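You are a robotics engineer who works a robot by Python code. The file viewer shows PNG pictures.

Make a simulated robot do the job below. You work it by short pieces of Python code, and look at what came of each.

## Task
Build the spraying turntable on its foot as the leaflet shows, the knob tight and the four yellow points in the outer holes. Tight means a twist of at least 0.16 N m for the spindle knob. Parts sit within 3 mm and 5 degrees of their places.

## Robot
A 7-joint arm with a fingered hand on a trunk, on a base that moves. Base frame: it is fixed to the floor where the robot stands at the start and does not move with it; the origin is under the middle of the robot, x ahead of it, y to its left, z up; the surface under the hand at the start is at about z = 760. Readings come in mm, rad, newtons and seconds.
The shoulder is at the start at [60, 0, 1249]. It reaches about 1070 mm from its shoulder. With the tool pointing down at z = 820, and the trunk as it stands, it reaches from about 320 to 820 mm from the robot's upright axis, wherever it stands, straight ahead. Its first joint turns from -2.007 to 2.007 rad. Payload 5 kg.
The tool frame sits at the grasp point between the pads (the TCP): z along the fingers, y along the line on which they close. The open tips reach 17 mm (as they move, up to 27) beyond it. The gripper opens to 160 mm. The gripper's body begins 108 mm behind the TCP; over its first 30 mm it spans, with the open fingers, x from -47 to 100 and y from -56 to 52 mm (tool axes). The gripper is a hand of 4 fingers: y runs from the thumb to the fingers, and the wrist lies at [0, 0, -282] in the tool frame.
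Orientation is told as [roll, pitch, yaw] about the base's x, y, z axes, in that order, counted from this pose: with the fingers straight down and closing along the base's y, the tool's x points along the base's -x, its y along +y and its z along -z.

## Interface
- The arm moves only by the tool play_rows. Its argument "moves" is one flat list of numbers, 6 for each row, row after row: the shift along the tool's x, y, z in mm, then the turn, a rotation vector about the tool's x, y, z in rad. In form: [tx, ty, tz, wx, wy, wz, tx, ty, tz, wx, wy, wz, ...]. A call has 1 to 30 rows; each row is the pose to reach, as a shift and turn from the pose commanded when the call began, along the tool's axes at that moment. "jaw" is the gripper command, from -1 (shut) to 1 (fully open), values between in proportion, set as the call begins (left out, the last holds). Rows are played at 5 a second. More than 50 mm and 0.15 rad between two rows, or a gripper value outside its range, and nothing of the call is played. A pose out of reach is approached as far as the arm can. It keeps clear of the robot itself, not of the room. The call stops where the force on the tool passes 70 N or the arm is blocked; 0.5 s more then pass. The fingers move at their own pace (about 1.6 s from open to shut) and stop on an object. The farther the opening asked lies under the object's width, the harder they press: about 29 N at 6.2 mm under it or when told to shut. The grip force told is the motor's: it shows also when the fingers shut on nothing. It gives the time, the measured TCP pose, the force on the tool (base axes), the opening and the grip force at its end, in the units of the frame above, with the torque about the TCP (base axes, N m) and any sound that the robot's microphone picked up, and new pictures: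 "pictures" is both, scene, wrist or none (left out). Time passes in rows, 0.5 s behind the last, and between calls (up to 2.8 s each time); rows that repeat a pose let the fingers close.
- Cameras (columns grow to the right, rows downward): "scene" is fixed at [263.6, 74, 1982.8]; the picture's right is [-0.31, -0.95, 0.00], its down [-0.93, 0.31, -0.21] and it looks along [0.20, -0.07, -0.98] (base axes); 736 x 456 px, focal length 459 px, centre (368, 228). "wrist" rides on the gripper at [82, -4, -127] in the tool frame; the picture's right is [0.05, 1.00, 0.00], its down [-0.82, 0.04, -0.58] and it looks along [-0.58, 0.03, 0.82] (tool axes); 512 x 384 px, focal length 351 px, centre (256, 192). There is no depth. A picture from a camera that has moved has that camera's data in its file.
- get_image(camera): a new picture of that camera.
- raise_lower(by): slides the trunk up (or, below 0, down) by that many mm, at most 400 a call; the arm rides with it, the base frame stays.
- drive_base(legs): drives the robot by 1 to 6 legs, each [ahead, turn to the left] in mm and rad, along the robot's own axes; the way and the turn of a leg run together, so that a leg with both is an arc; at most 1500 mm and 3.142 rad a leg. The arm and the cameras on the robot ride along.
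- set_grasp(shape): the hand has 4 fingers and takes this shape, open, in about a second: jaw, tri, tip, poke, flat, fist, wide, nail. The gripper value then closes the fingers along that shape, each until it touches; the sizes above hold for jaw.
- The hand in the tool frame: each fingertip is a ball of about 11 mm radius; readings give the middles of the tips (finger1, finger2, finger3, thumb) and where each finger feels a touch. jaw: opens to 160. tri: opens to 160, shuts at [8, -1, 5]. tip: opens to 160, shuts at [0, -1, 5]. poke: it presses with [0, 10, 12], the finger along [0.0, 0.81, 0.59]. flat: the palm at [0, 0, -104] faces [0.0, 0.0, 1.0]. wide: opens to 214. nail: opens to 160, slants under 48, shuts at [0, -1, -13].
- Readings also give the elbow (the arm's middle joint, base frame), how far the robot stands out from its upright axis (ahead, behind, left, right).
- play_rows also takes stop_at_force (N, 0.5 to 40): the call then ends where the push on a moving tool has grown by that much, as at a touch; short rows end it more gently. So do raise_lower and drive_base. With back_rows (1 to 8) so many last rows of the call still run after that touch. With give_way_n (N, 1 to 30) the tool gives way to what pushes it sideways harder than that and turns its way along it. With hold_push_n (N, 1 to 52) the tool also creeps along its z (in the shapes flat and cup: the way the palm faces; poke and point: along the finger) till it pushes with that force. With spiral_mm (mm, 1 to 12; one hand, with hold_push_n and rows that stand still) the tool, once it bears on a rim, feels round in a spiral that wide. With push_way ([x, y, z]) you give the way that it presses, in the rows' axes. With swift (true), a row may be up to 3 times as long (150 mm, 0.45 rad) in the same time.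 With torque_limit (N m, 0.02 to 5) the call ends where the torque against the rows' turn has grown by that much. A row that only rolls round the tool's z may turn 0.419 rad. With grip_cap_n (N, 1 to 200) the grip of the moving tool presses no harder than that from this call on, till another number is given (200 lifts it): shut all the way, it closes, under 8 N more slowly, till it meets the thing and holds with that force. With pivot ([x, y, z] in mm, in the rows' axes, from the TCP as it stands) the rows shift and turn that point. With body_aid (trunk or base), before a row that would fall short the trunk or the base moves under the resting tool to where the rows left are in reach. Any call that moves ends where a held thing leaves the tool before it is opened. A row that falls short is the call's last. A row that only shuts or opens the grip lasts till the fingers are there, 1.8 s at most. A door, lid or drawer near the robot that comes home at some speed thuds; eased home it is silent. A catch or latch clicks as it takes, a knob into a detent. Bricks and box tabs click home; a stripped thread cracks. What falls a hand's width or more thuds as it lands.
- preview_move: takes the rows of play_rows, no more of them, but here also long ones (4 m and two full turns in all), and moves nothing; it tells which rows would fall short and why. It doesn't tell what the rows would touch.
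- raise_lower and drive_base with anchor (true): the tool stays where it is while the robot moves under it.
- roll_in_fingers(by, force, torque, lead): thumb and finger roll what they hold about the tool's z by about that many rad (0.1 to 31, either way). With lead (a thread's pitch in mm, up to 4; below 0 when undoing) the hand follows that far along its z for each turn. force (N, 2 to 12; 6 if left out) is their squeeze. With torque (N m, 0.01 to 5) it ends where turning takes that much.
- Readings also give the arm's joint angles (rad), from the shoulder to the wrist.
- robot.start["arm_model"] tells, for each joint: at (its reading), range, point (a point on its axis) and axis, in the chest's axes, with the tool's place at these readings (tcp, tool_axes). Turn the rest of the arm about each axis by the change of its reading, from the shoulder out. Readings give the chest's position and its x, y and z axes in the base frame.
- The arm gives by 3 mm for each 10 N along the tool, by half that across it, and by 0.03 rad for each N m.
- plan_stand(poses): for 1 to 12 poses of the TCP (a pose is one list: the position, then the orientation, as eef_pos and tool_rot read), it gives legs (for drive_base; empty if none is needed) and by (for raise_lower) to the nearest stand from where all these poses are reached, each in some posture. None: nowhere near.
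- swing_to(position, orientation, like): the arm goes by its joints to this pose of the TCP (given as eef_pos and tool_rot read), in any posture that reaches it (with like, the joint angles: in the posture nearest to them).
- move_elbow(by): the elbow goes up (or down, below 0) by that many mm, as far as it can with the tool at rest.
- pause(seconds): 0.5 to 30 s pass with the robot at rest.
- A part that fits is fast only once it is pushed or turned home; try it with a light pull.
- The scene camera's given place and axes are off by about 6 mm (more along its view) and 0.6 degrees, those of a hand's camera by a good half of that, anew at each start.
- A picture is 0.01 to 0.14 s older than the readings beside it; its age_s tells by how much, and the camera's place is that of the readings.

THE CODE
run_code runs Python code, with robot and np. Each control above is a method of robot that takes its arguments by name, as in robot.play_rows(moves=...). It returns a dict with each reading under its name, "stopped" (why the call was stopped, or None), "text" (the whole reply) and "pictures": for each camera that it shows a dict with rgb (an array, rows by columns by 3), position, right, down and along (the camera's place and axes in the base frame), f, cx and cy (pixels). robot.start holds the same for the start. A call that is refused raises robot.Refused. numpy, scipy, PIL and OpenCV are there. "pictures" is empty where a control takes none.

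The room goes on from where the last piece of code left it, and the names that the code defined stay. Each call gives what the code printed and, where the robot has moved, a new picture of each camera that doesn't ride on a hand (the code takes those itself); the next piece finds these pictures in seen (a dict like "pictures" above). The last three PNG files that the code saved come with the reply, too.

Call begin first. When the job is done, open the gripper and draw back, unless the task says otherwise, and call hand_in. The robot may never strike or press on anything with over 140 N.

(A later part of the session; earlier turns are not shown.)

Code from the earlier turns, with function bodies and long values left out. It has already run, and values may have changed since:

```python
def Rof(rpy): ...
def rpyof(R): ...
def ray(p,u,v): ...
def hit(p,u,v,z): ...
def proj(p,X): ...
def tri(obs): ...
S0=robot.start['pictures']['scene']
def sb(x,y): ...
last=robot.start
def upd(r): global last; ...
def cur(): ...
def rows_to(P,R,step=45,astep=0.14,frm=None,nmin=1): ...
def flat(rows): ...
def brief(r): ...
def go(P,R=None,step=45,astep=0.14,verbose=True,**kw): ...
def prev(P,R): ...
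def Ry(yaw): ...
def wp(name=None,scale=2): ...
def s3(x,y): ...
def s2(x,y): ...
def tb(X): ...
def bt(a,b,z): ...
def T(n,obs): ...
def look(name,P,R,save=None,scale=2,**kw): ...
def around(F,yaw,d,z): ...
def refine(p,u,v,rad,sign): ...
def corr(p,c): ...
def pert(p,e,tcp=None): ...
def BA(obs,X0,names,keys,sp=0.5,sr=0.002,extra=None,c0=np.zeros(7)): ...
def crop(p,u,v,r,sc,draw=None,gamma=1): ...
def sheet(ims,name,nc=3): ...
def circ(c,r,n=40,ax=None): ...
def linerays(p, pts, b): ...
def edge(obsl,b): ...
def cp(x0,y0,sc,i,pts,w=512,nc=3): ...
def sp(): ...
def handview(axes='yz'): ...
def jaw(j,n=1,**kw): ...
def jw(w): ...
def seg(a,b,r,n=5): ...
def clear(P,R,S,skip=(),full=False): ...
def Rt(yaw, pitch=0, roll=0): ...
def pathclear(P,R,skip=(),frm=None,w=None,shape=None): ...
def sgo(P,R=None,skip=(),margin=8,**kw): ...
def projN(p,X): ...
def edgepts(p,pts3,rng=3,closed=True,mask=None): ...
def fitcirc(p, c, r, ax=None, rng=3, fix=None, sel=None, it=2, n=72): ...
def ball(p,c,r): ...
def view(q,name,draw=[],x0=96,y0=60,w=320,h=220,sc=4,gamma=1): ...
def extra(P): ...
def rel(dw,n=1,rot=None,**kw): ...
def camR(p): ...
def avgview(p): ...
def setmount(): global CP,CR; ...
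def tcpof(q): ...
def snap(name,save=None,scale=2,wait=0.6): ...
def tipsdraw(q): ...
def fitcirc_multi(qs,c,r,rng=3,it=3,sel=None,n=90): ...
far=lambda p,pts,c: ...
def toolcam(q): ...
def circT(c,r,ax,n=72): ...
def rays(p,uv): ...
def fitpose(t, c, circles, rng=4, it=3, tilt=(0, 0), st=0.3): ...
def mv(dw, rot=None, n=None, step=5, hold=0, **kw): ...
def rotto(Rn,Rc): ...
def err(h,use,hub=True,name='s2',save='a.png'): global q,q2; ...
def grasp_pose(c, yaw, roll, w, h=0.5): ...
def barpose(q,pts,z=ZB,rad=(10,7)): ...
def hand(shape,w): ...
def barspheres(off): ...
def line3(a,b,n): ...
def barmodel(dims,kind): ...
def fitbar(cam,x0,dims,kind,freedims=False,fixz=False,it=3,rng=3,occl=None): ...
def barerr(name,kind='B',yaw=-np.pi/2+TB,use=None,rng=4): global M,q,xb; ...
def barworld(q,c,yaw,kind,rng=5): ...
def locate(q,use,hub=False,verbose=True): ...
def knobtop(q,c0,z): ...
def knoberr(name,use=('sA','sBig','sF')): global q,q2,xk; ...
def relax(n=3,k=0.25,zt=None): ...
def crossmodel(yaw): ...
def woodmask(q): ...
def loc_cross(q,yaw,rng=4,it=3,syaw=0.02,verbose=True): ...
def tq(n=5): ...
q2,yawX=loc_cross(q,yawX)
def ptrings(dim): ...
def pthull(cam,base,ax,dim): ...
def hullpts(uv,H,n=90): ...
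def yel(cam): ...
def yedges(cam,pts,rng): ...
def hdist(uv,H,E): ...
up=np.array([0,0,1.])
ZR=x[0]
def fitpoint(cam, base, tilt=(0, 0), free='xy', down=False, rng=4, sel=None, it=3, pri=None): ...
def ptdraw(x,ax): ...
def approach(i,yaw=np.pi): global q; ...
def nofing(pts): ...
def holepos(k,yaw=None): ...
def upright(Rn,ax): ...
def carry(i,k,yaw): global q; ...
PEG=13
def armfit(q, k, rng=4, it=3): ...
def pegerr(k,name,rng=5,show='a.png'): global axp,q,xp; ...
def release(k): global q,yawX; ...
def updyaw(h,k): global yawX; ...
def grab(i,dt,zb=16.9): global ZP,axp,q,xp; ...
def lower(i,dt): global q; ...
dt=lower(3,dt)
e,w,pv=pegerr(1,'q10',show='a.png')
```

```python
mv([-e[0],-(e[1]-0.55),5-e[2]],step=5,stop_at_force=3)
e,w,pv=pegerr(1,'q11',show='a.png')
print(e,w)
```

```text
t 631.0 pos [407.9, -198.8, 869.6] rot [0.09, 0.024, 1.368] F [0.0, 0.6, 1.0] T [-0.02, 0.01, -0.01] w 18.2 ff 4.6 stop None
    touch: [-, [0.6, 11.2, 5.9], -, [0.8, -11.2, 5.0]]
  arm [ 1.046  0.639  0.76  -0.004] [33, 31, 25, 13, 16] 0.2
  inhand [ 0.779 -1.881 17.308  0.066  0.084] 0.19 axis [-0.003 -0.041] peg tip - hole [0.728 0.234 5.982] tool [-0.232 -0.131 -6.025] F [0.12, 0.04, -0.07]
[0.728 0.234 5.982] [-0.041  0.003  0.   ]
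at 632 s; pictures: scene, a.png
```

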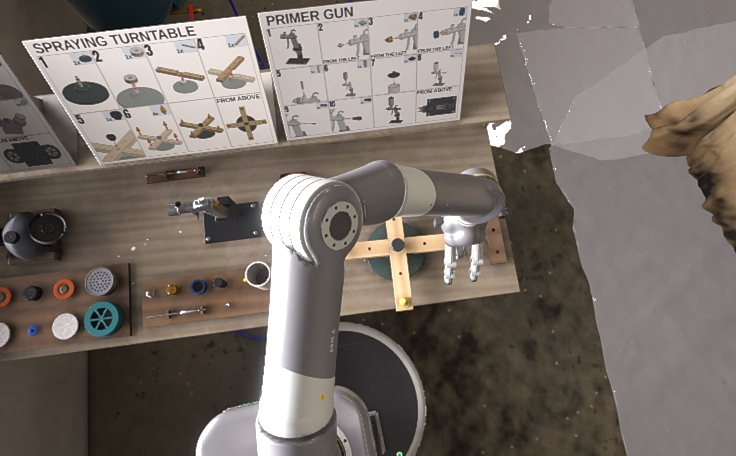

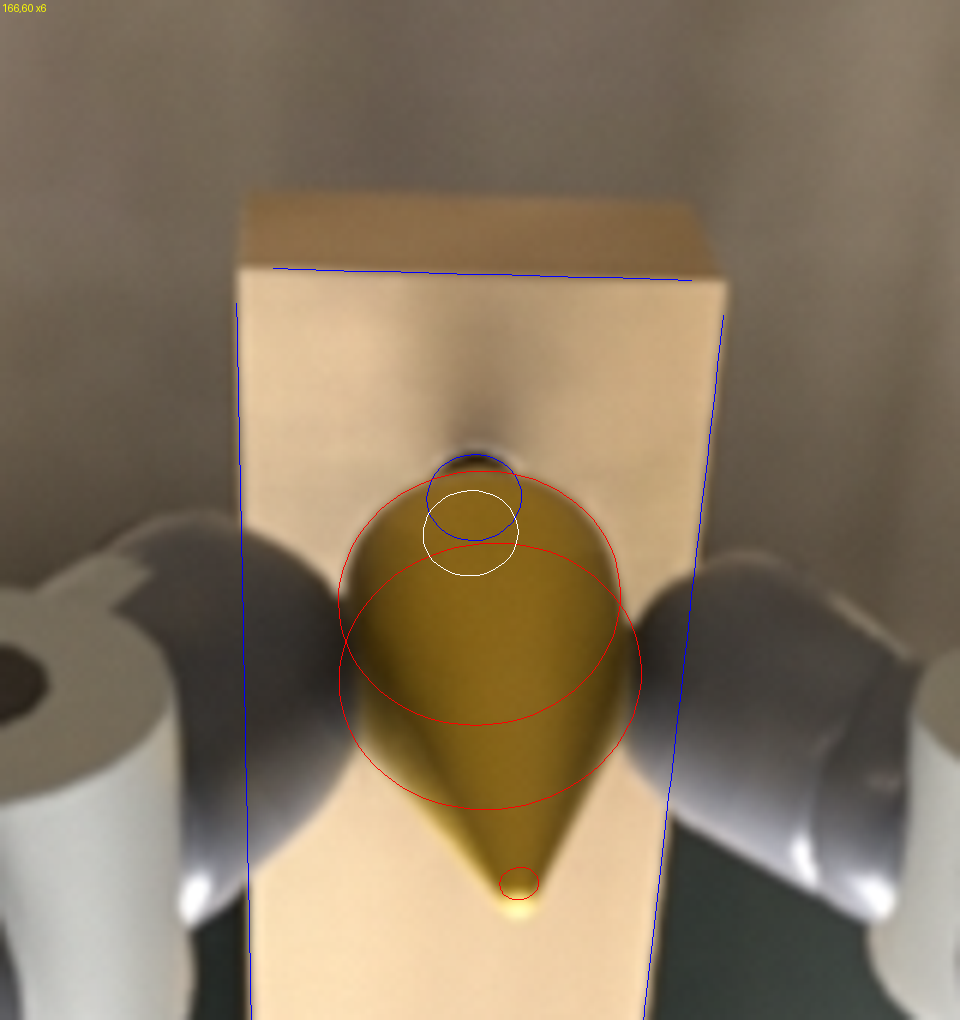

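```python
r=mv([-0.55,0.1,-(e[2]+PEG+0.3)],step=0.7,stop_at_force=2.2)
e,w,pv=pegerr(1,'q12',show='a.png')
print(e,w)
```

```text
t 637.3 pos [406.3, -200.1, 851.1] rot [0.09, 0.024, 1.368] F [-0.4, -0.1, 0.7] T [-0.02, 0.0, 0.02] w 17.7 ff 4.3 stop None
    touch: [-, [1.1, 11.1, 6.7], -, [1.4, -11.2, 5.5]]
  arm [ 0.307 -0.711  0.631 -0.002] [32, 32, 25, 0, 16] 0.2
  inhand [ 0.65  -1.866 17.254  0.073  0.084] 0.18 axis [-0.006 -0.049] peg tip - hole [  0.25    1.701 -12.859] tool [-2.01  -1.035 12.775] F [0.48, -0.18, 0.28]
[  0.25    1.701 -12.859] [-0.049  0.006  0.   ]
at 638 s; pictures: scene, a.png
```

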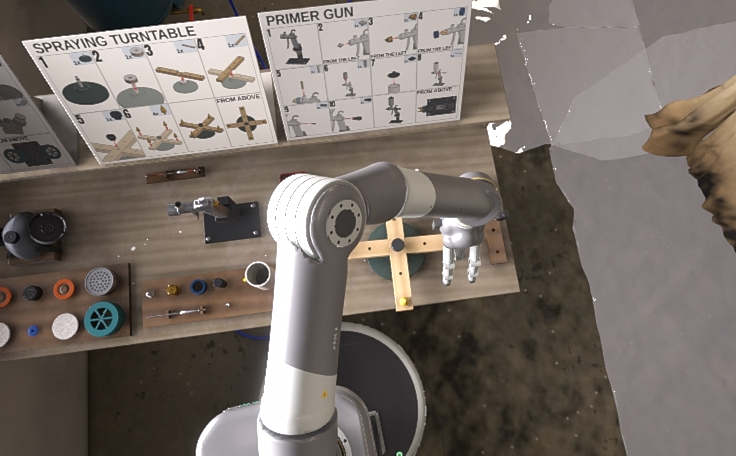

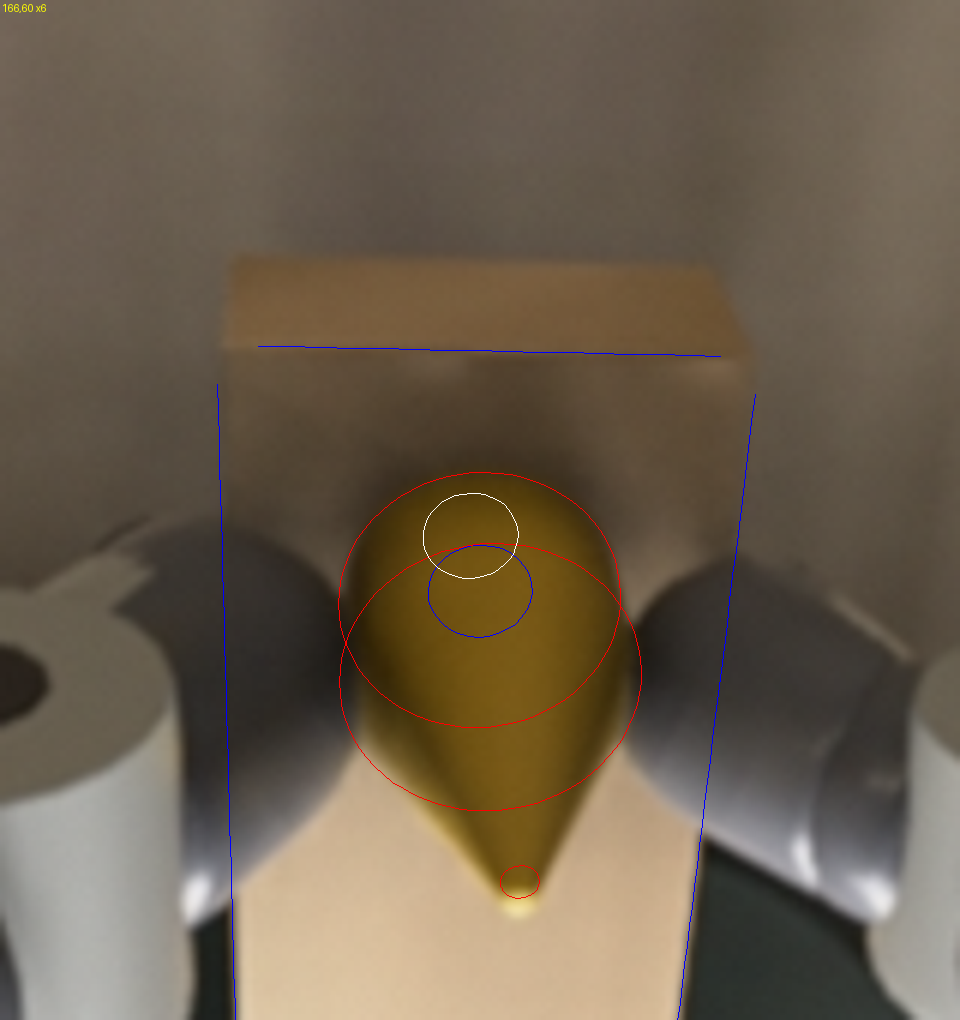

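```python
r=mv([0,0,-1.5],n=3,stop_at_force=2.2)
h=release(1);updyaw(h,1)
```

```text
t 638.8 pos [407.0, -200.0, 849.1] rot [0.09, 0.024, 1.368] F [-0.2, -0.6, 0.6] T [0.0, 0.0, 0.0] w 17.7 ff 4.8 stop None
    touch: [-, [0.3, 10.4, 5.6], -, [0.6, -11.9, 4.7]]
jaw -0.688 w 24.3 ff 0.2 [[29.6, 101.9, 0.7], [-0.1, 22.5, 6.6], [-29.5, 102.1, 0.9], [0.6, -25.4, 3.7]] None
t 640.8 pos [404.8, -199.5, 854.8] rot [0.09, 0.024, 1.368] F [0.2, 0.9, -0.8] T [0.01, 0.01, 0.01] w 24.9 ff 0.1 stop None
jaw -0.588 w 32.9 ff 0.2 [[29.9, 125.0, -14.5], [1.0, 27.1, 6.4], [-29.4, 123.8, -15.2], [-0.1, -29.0, 3.7]] None
t 643.4 pos [406.2, -198.7, 900.2] rot [0.088, 0.024, 1.368] F [0.3, 0.8, 0.3] T [0.02, 0.01, 0.0] w 32.9 ff 0.0 stop None
  arm [-1.622  0.096  1.229 -0.013] [43, 26, 25, 0, 14] 0.19
point base - hole [ 0.108  3.033 -7.543] 0.1045783432661267
yawX -0.03554604310894671
at 644 s; pictures: scene, a.png
```

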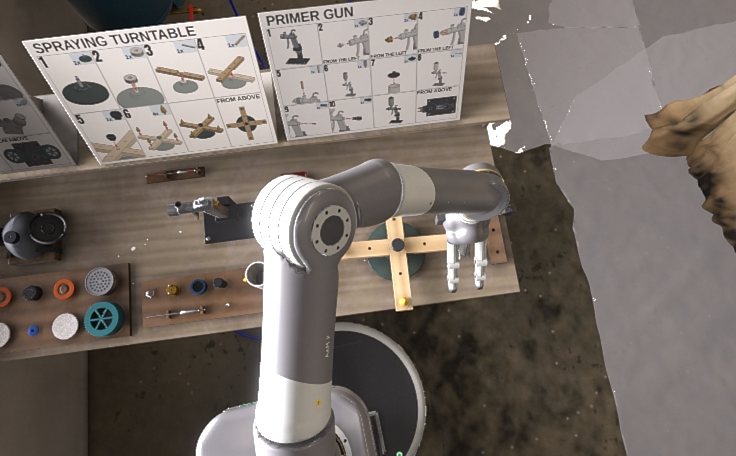

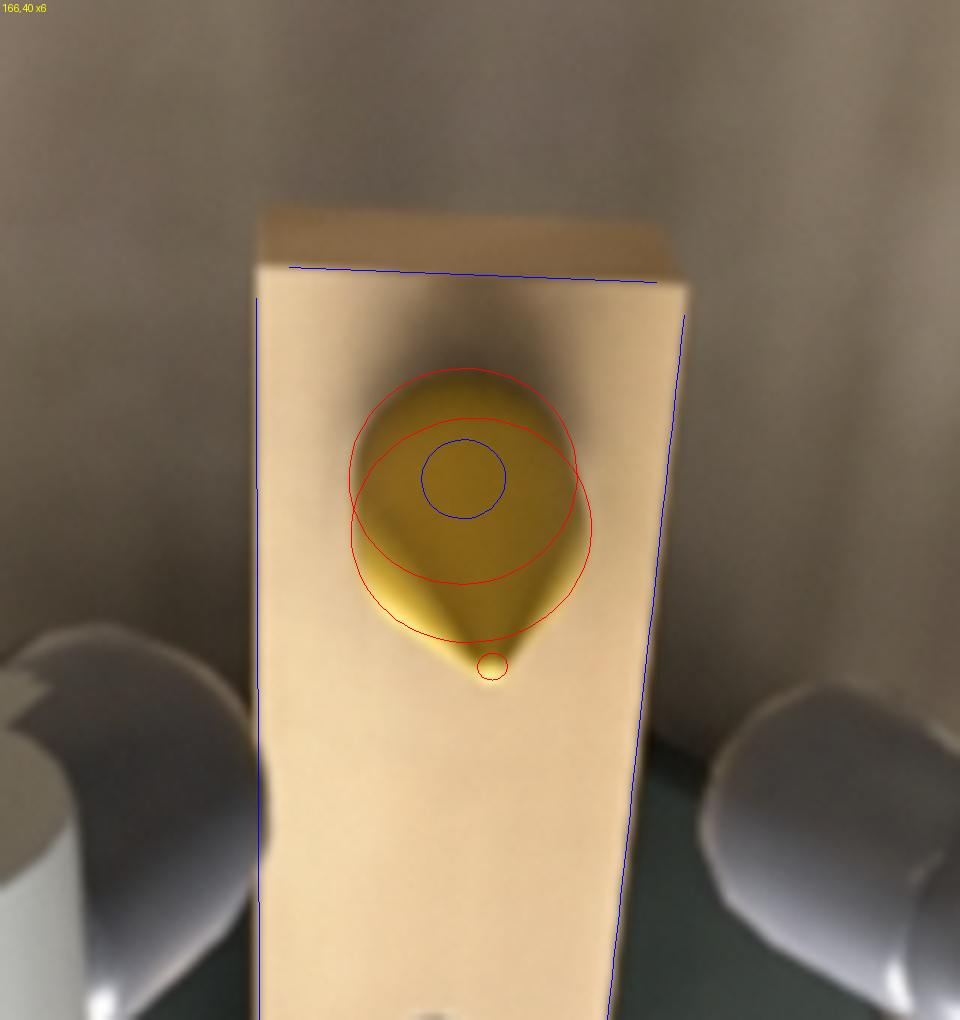

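```python
P,R=cur()
sgo(np.r_[P[:2],950],R,step=20)
jaw(jw(120),n=2,grip_cap_n=200)
def campose(Cpos,target,yaw):
    # find the pitch for which the wrist camera at Cpos looks at target
    d=np.array(target)-np.array(Cpos);d/=np.linalg.norm(d);best=None
    for p in np.linspace(-1.3,1.3,261):
        R_=Rt(yaw,p);a=R_@np.array([-0.58,0.03,0.82]);s=a@d
        if best is None or s>best[0]: best=(s,p,R_)
    R_=best[2];return np.array(Cpos)-R_@np.array([82,-4,-127.]),R_,best[1]
Pn,Rn,p=campose(bt(430,-400,1010),bt(438,16,790),np.pi/2)
print(tb(Pn),p,pathclear(Pn,Rn))
print(robot.preview_move(moves=flat(rows_to(Pn,Rn)[:30]))['text'])
```

```text
t 644.9 pos [404.8, -198.5, 949.3] rot [0.084, 0.025, 1.367] F [0.5, 1.3, -0.8] T [0.0, 0.02, 0.01] w 32.9 ff 0.0 stop None
jaw 0.5 w 117.3 ff 0.1 [[29.9, 125.0, -14.5], [-0.7, 71.3, 5.1], [-29.4, 124.4, -15.3], [-0.1, -72.8, 4.3]] None
[ 426.    -269.375  933.908] -0.47 (np.float64(73.65357229082473), np.float64(0.13793103448275862), ({'in1': 73.7, 'crossB': 98.6, 'leaflet': 134.8, 'in0': 140.4, 'shelf': 152.9}, 164.5))
every row is in reach
fingertips at the last pose, as now bent (base frame): [[243.0, -353.0, 935.0], [302.0, -327.0, 929.0], [252.0, -300.0, 962.0], [443.0, -354.0, 931.0]]
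at 646 s; pictures: scene
```

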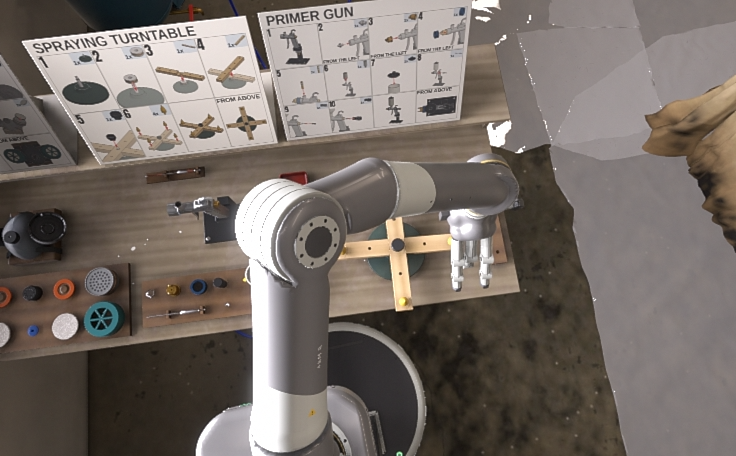

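```python
sgo(Pn,Rn,step=25,astep=0.1)
q=snap('fin1',wait=0.5)
view(q,'a.png',[],x0=56,y0=72,w=400,h=240,sc=4)
D=[]
for k in range(4): D+=ptdraw(np.r_[holepos(k),0,0],up)
view(q,'b.png',D,x0=56,y0=72,w=400,h=240,sc=4)
```

```text
t 648.1 pos [369.2, -341.7, 934.5] rot [0.004, -0.472, 1.388] F [0.9, 0.6, 0.4] T [-0.01, -0.05, 0.02] w 117.3 ff 0.0 stop None
at 649 s; pictures: scene, a.png, b.png
```

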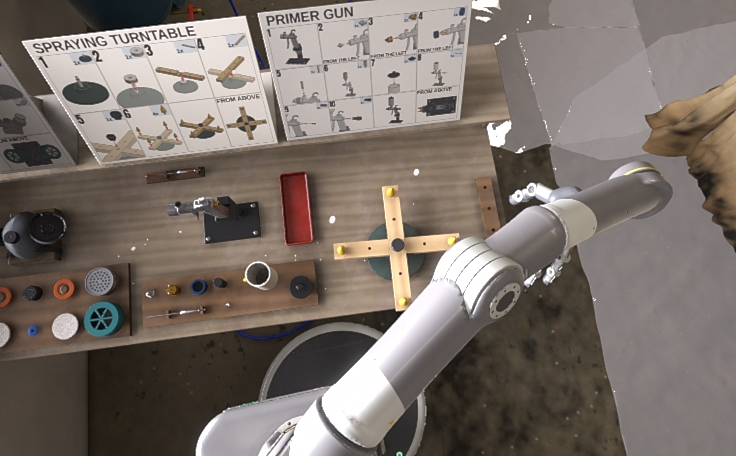

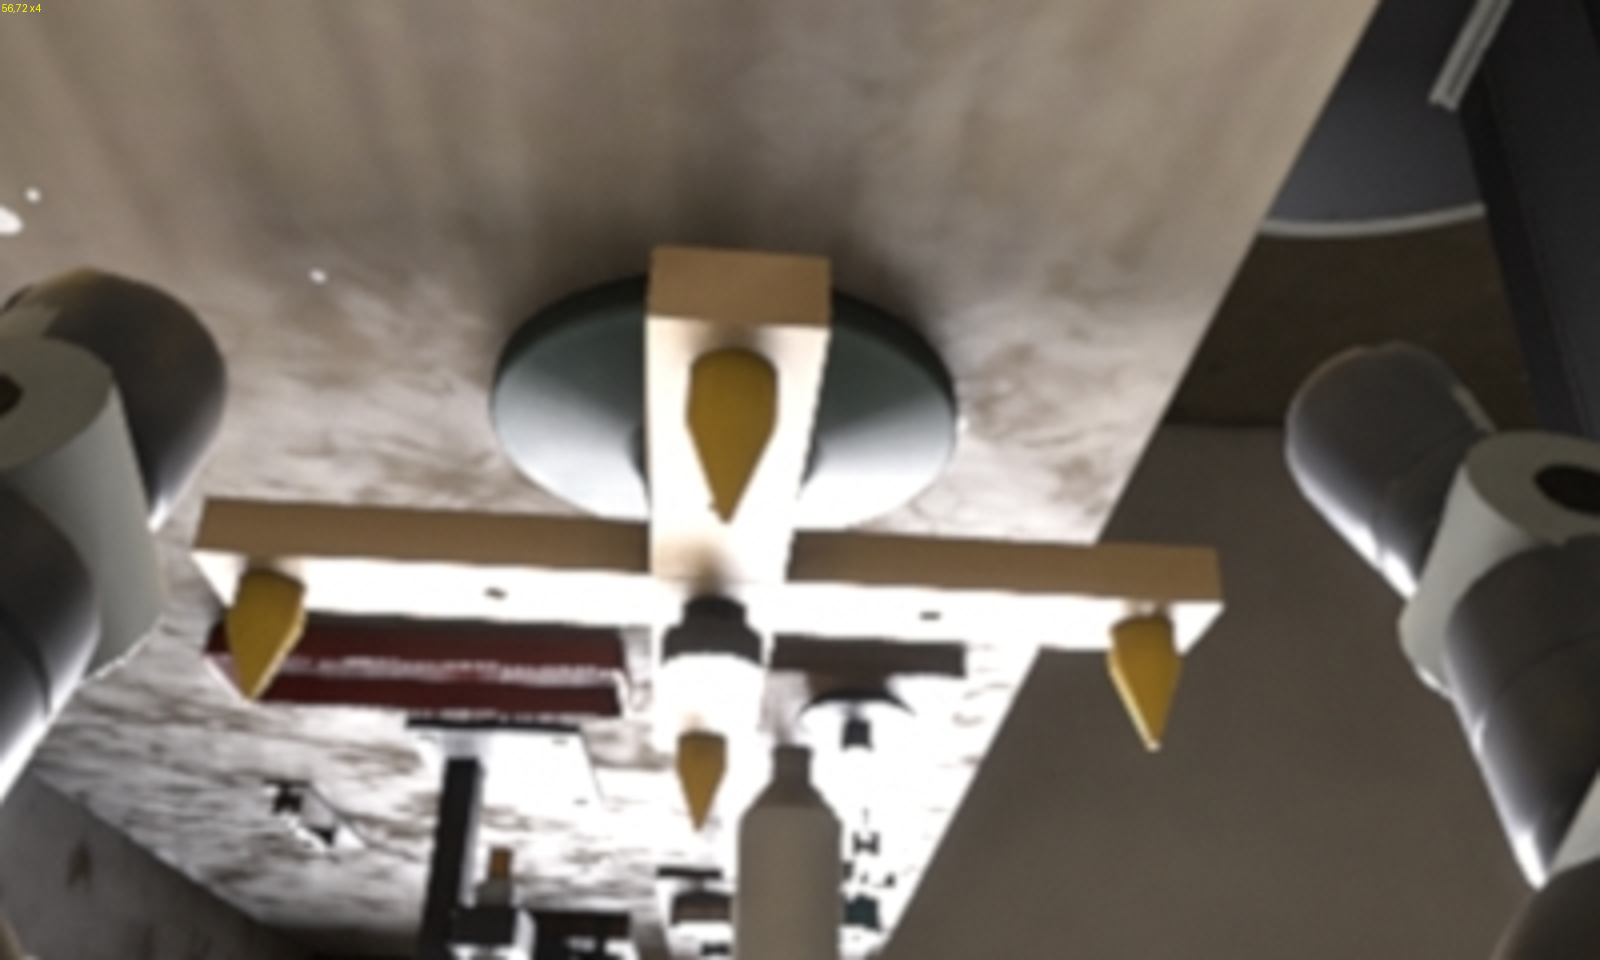

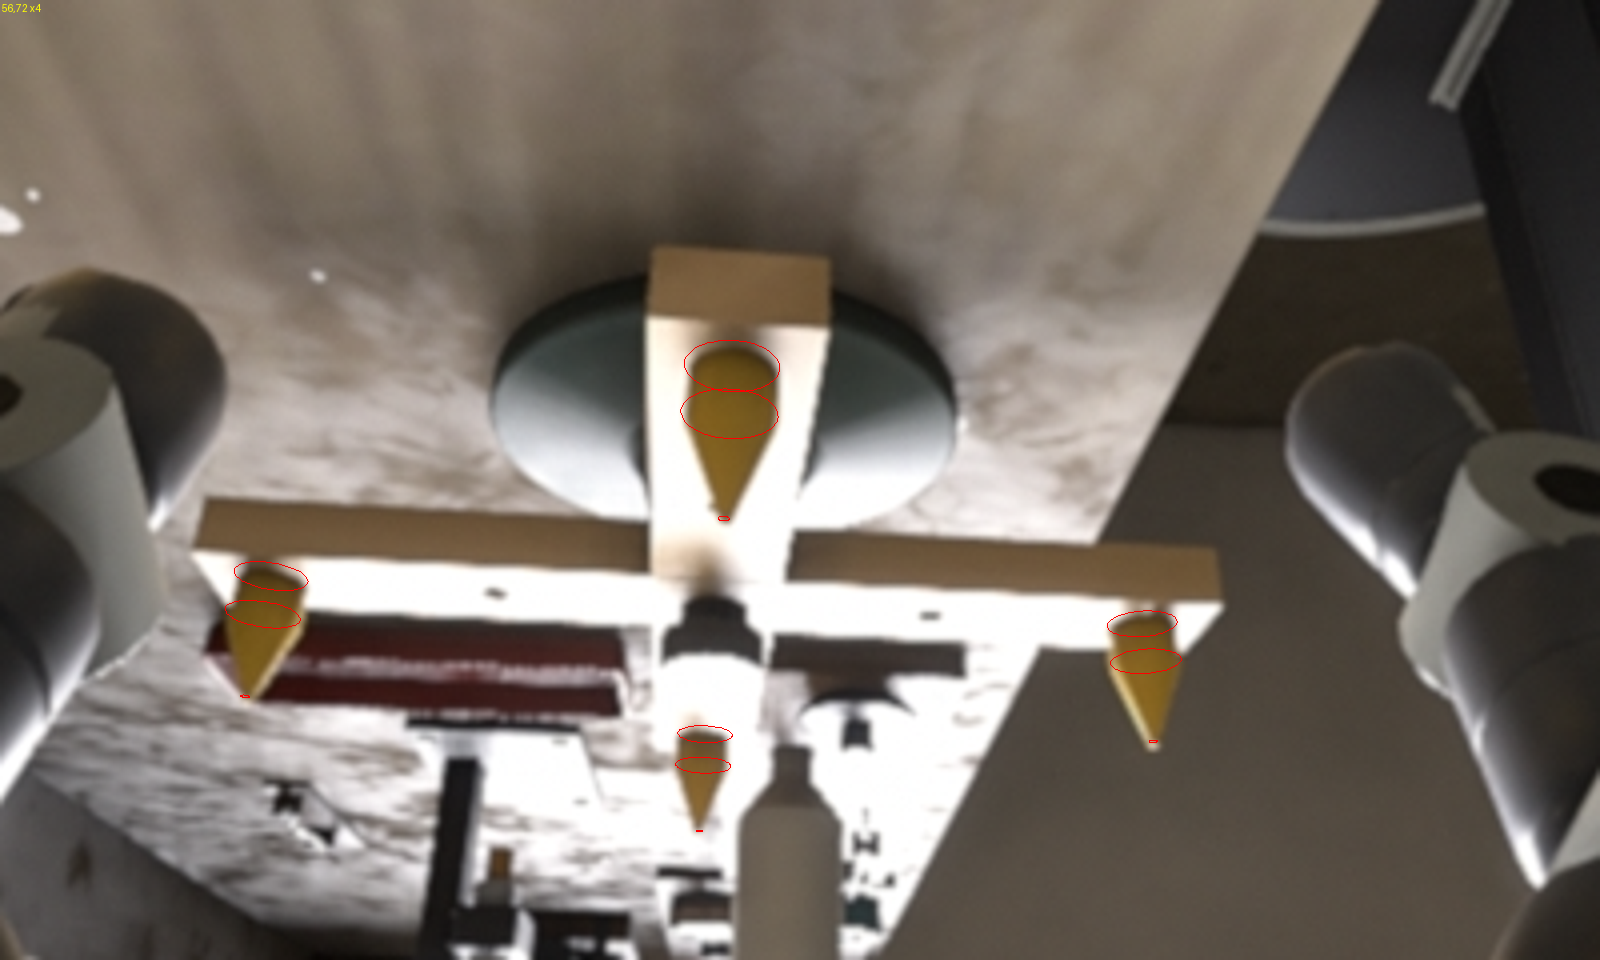

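```python
P2,R2,p=campose(bt(235,-190,905),bt(438,16,815),np.pi/4)
print(tb(P2),p,pathclear(P2,R2))
txt=robot.preview_move(moves=flat(rows_to(P2,R2)[:30]))['text'];print(txt)
if txt.startswith('every row') and pathclear(P2,R2)[0]>25:
    sgo(P2,R2,step=20,astep=0.08,stop_at_force=8)
    q=snap('fin2',wait=0.5)
    from PIL import Image
    Image.fromarray(q['rgb']).rotate(180).resize((1536,1152),Image.BICUBIC).save('a.png')
```

```text
[332.678 -86.665 853.523] -0.65 (np.float64(15.061783654101841), np.float64(0.8620689655172413), ({'in1': 15.1, 'crossB': 18.3, 'in0': 32.0, 'crossA': 49.0, 'rack': 97.8}, 84.6))
every row is in reach
fingertips at the last pose, as now bent (base frame): [[215.0, -64.0, 848.0], [276.0, -87.0, 849.0], [254.0, -36.0, 884.0], [356.0, -206.0, 851.0]]
at 649 s; pictures: scene
```

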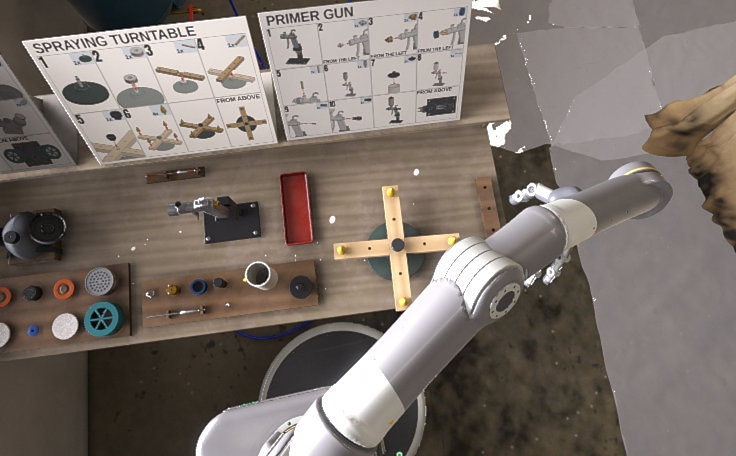

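```python
P2,R2,p=campose(bt(175,-250,915),bt(438,16,815),np.pi/4)
print(tb(P2),p,pathclear(P2,R2))
txt=robot.preview_move(moves=flat(rows_to(P2,R2)[:30]))['text'];print(txt)
if txt.startswith('every row') and pathclear(P2,R2)[0]>40:
    sgo(P2,R2,step=20,astep=0.08,stop_at_force=8)
    q=snap('fin2',wait=0.5)
    from PIL import Image
    Image.fromarray(q['rgb']).rotate(180).crop((56,72,456,312)).resize((1600,960),Image.BICUBIC).save('a.png')
```

```text
[ 274.053 -145.29   869.248] -0.6900000000000001 (np.float64(79.93921938288446), np.float64(0.6896551724137931), ({'in1': 79.9, 'crossB': 82.0, 'rack': 97.1, 'in0': 124.3, 'crossA': 125.8}, 108.2))
every row is in reach
fingertips at the last pose, as now bent (base frame): [[147.0, -110.0, 862.0], [207.0, -133.0, 865.0], [185.0, -83.0, 901.0], [288.0, -253.0, 867.0]]
t 657.4 pos [244.2, -194.7, 867.2] rot [0.0, -0.688, 0.603] F [0.1, -0.3, -0.6] T [-0.03, 0.01, 0.02] w 117.3 ff 0.1 stop None
at 658 s; pictures: scene, a.png
```

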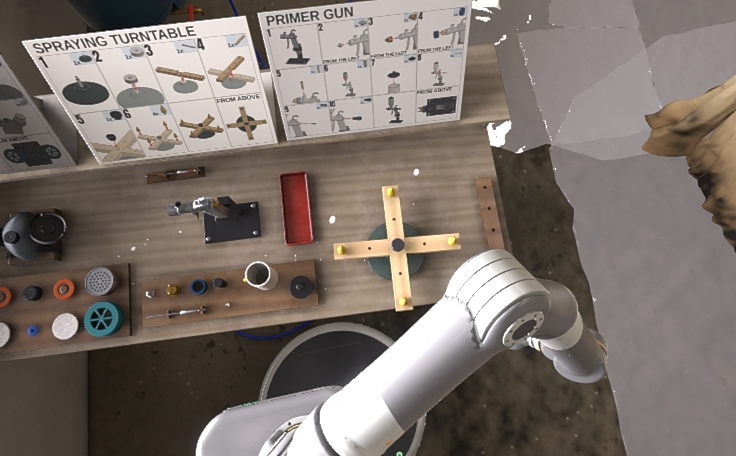

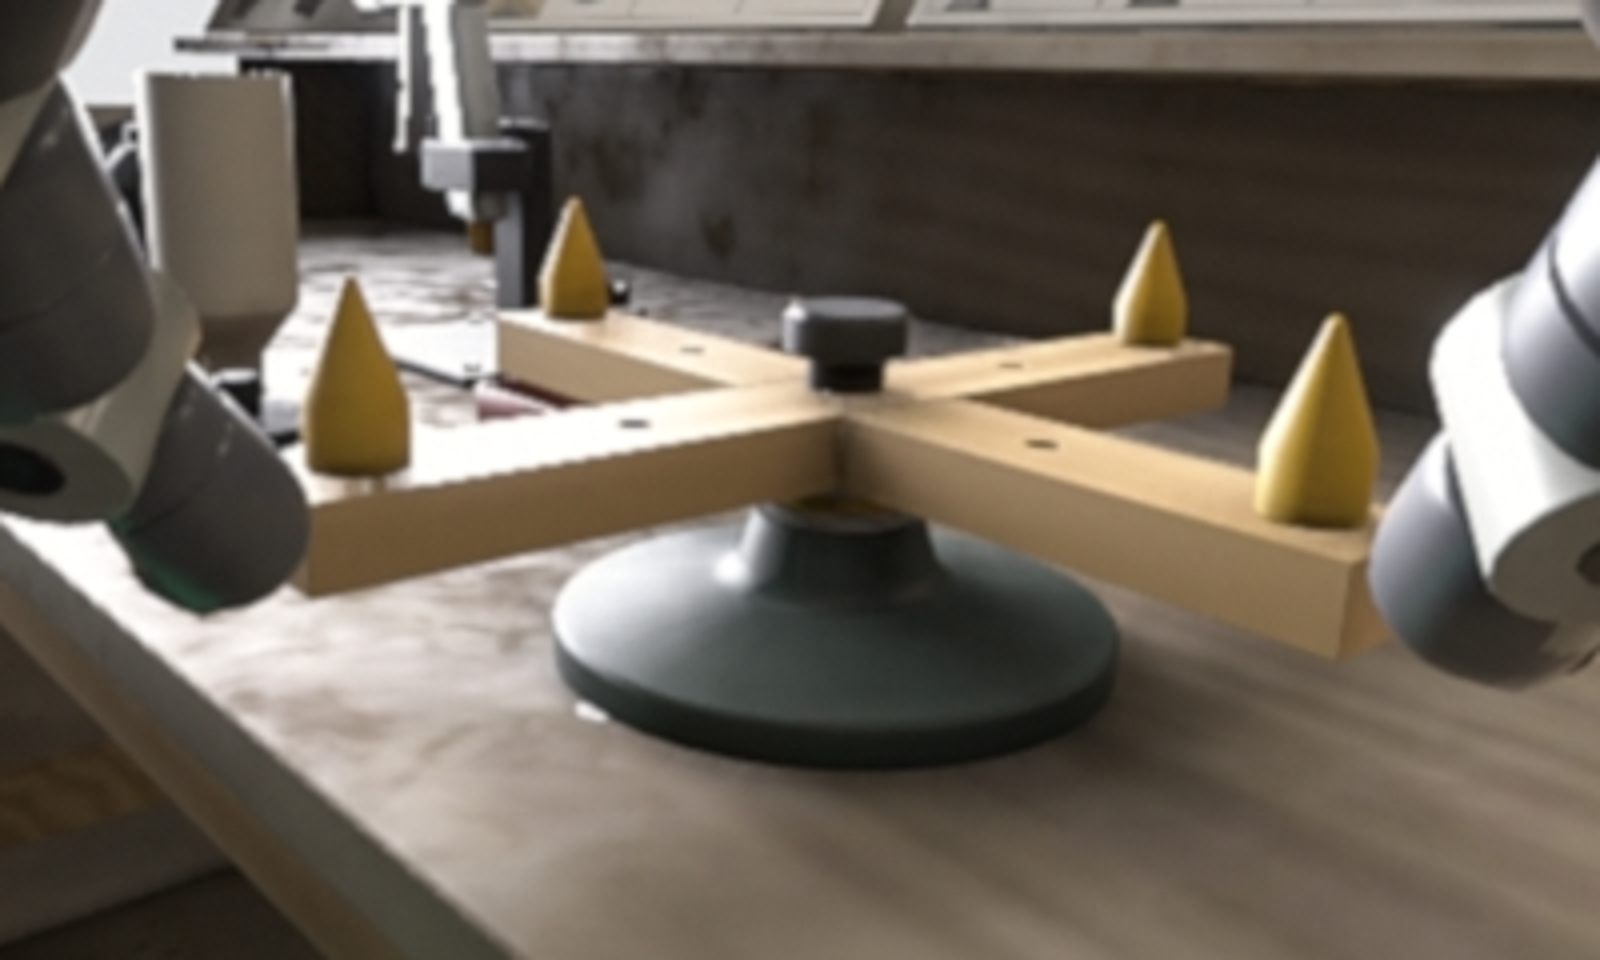

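```python
P,R=cur()
Pn=bt(230,-200,1080);Rn=Rt(np.pi/4,-0.3)
print(pathclear(Pn,Rn))
sgo(Pn,Rn,step=25,astep=0.08)
jaw(1.0,n=3)
s=robot.get_image(camera='scene')
im=s['pictures']['scene']['rgb'] if 'pictures' in s else s['rgb']
s0=S0['rgb'] if isinstance(S0,dict) and 'rgb' in S0 else robot.start['pictures']['scene']['rgb']
A=Image.fromarray(s0).crop((0,0,560,370)).resize((1400,925),Image.BICUBIC);A.save('a.png')
B=Image.fromarray(im).crop((0,0,560,370)).resize((1400,925),Image.BICUBIC);B.save('b.png')
import cv2
d=np.abs(cv2.GaussianBlur(s0.astype(np.float32),(0,0),0.8)-cv2.GaussianBlur(im.astype(np.float32),(0,0),0.8)).max(2)
Image.fromarray(np.clip(d*3,0,255).astype(np.uint8)).crop((0,0,560,370)).resize((1400,925),Image.BICUBIC).save('c.png')
print(last['text'][:600])
```

```text
(np.float64(87.71424606630835), np.float64(0.0), ({'rack': 87.7, 'crossB': 91.6, 'crossA': 93.3, 'in0': 95.7, 'in1': 98.8}, 86.4))
t 660.2 pos [186.7, -239.1, 1083.0] rot [0.0, -0.299, 0.596] F [-0.5, 1.3, 0.3] T [0.02, -0.01, -0.02] w 117.3 ff 0.1 stop None
jaw 1.0 w 159.3 ff 0.0 [[29.9, 125.0, -14.5], [0.0, 89.6, 6.2], [-29.4, 124.4, -15.3], [-0.2, -92.6, 4.5]] None
time_s: 661.6
eef_pos: [186.8, -239.0, 1082.7]
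tool_rot: [0.0, -0.299, 0.596]
contact_force: [0.0, 0.7, 0.4]
mean force: [0.16, 0.12, 0.02]
torque: [-0.02, -0.03, 0.01]
grip_width: 159.3
finger_force: 0.0
shape: tip
fingertips: [[29.9, 125.0, -14.5], [0.0, 89.6, 6.2], [-29.4, 124.4, -15.3], [-0.2, -92.6, 4.5]]
joint angles: [0.609, 0.702, -1.051, 1.868, 0.415, 1.527, 1.534]
elbow: [268.7, 30.6, 1535.5]
joints allow a turn about the tool's z of: [2.618, -5.411]
trunk travel left (down, up): [-861.0, 129.0]
robot x, y, heading: [29.2, 240.1, -0.1]
stands out: [340.0, 302.0, 345.0, 581.0]
chest p
at 662 s; pictures: scene, a.png, b.png, c.png
```

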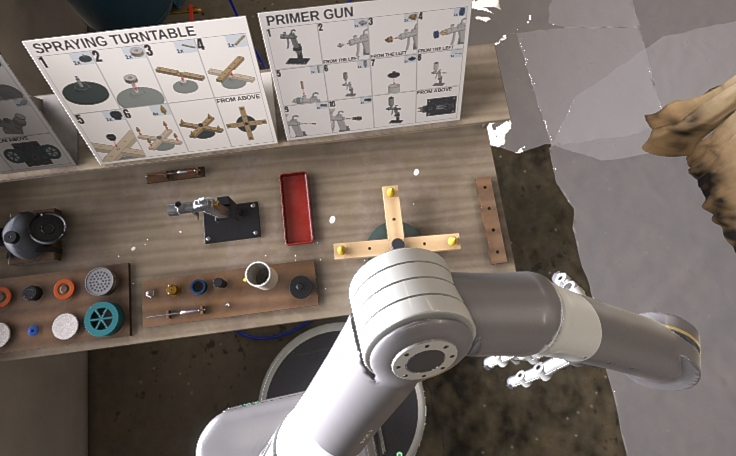

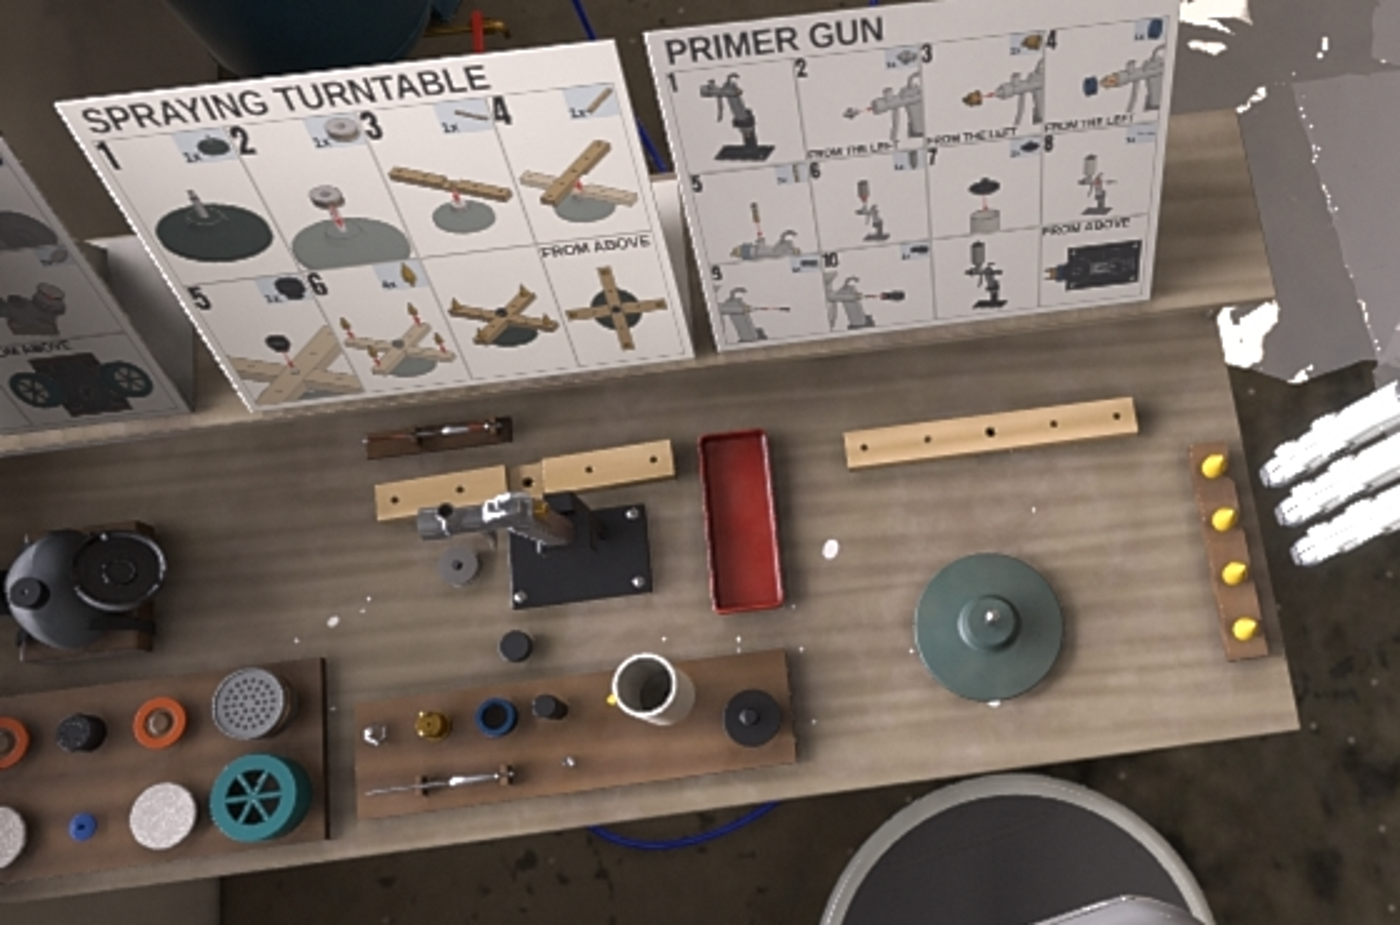

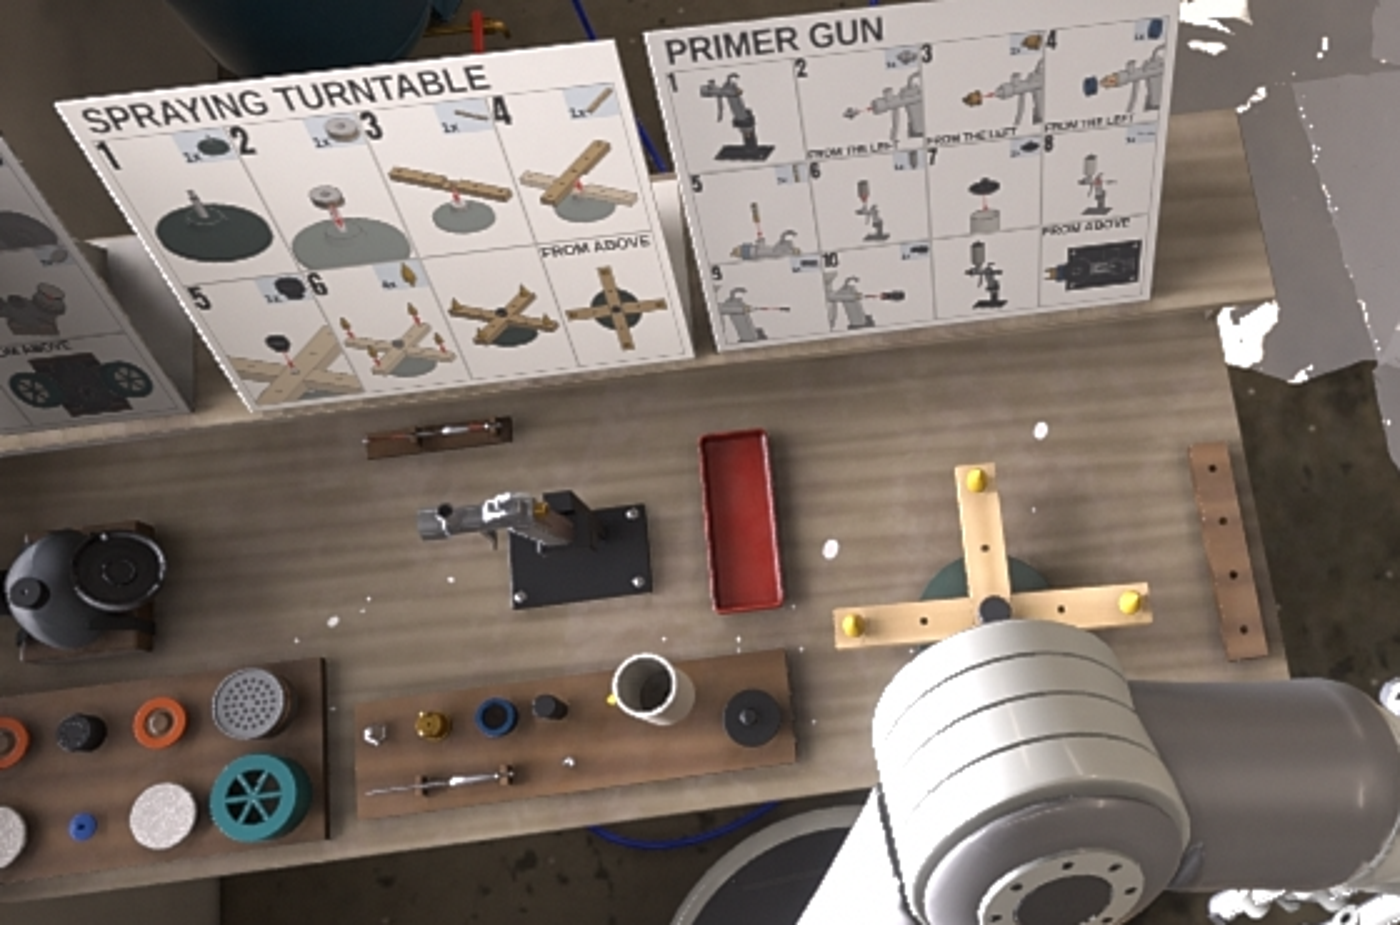

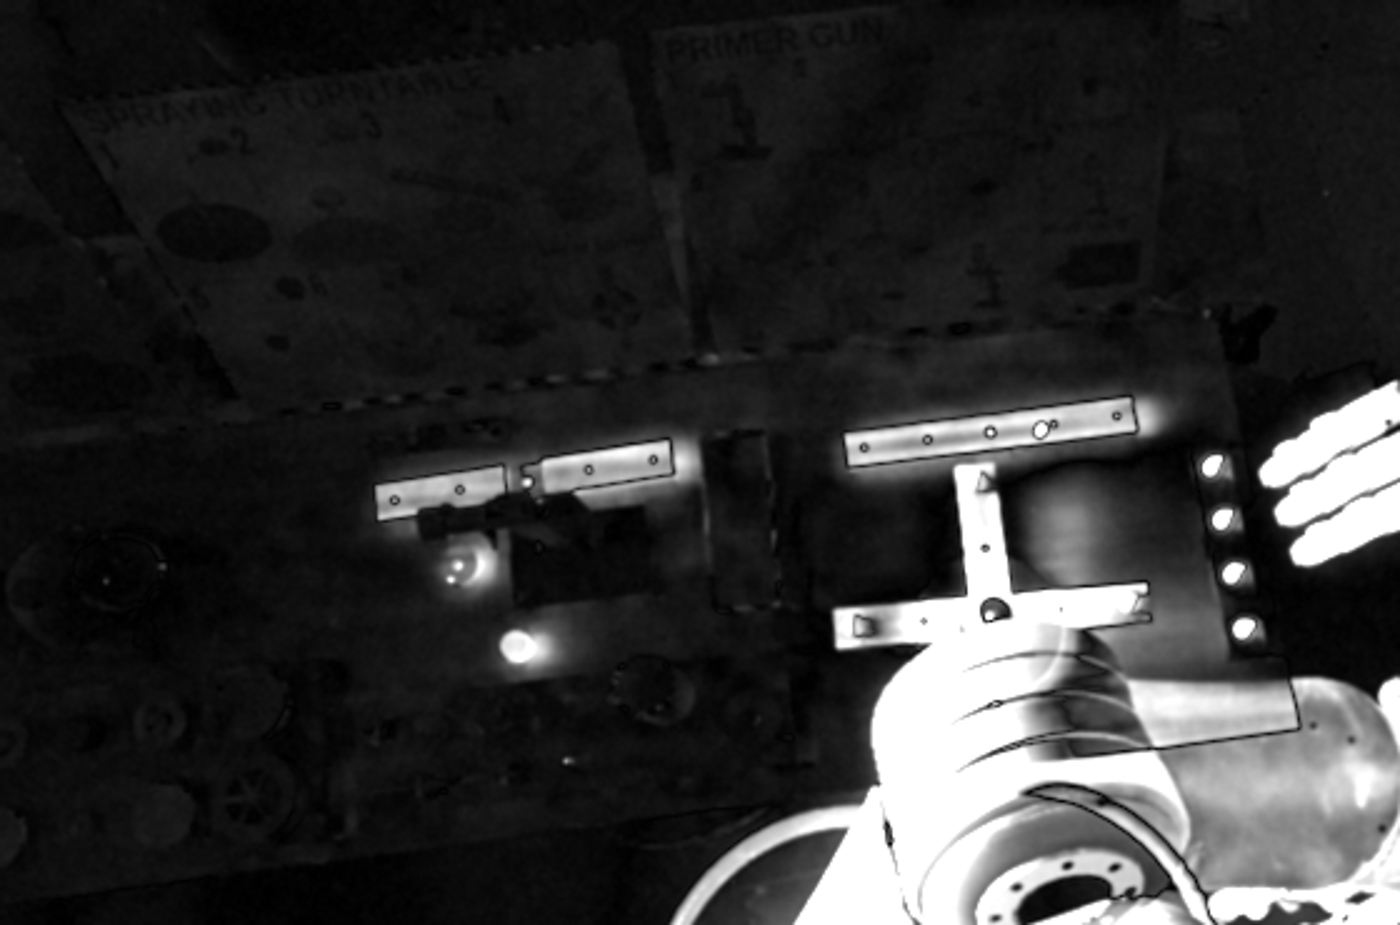

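Request:
hand_in()

```text
Handed in.
```

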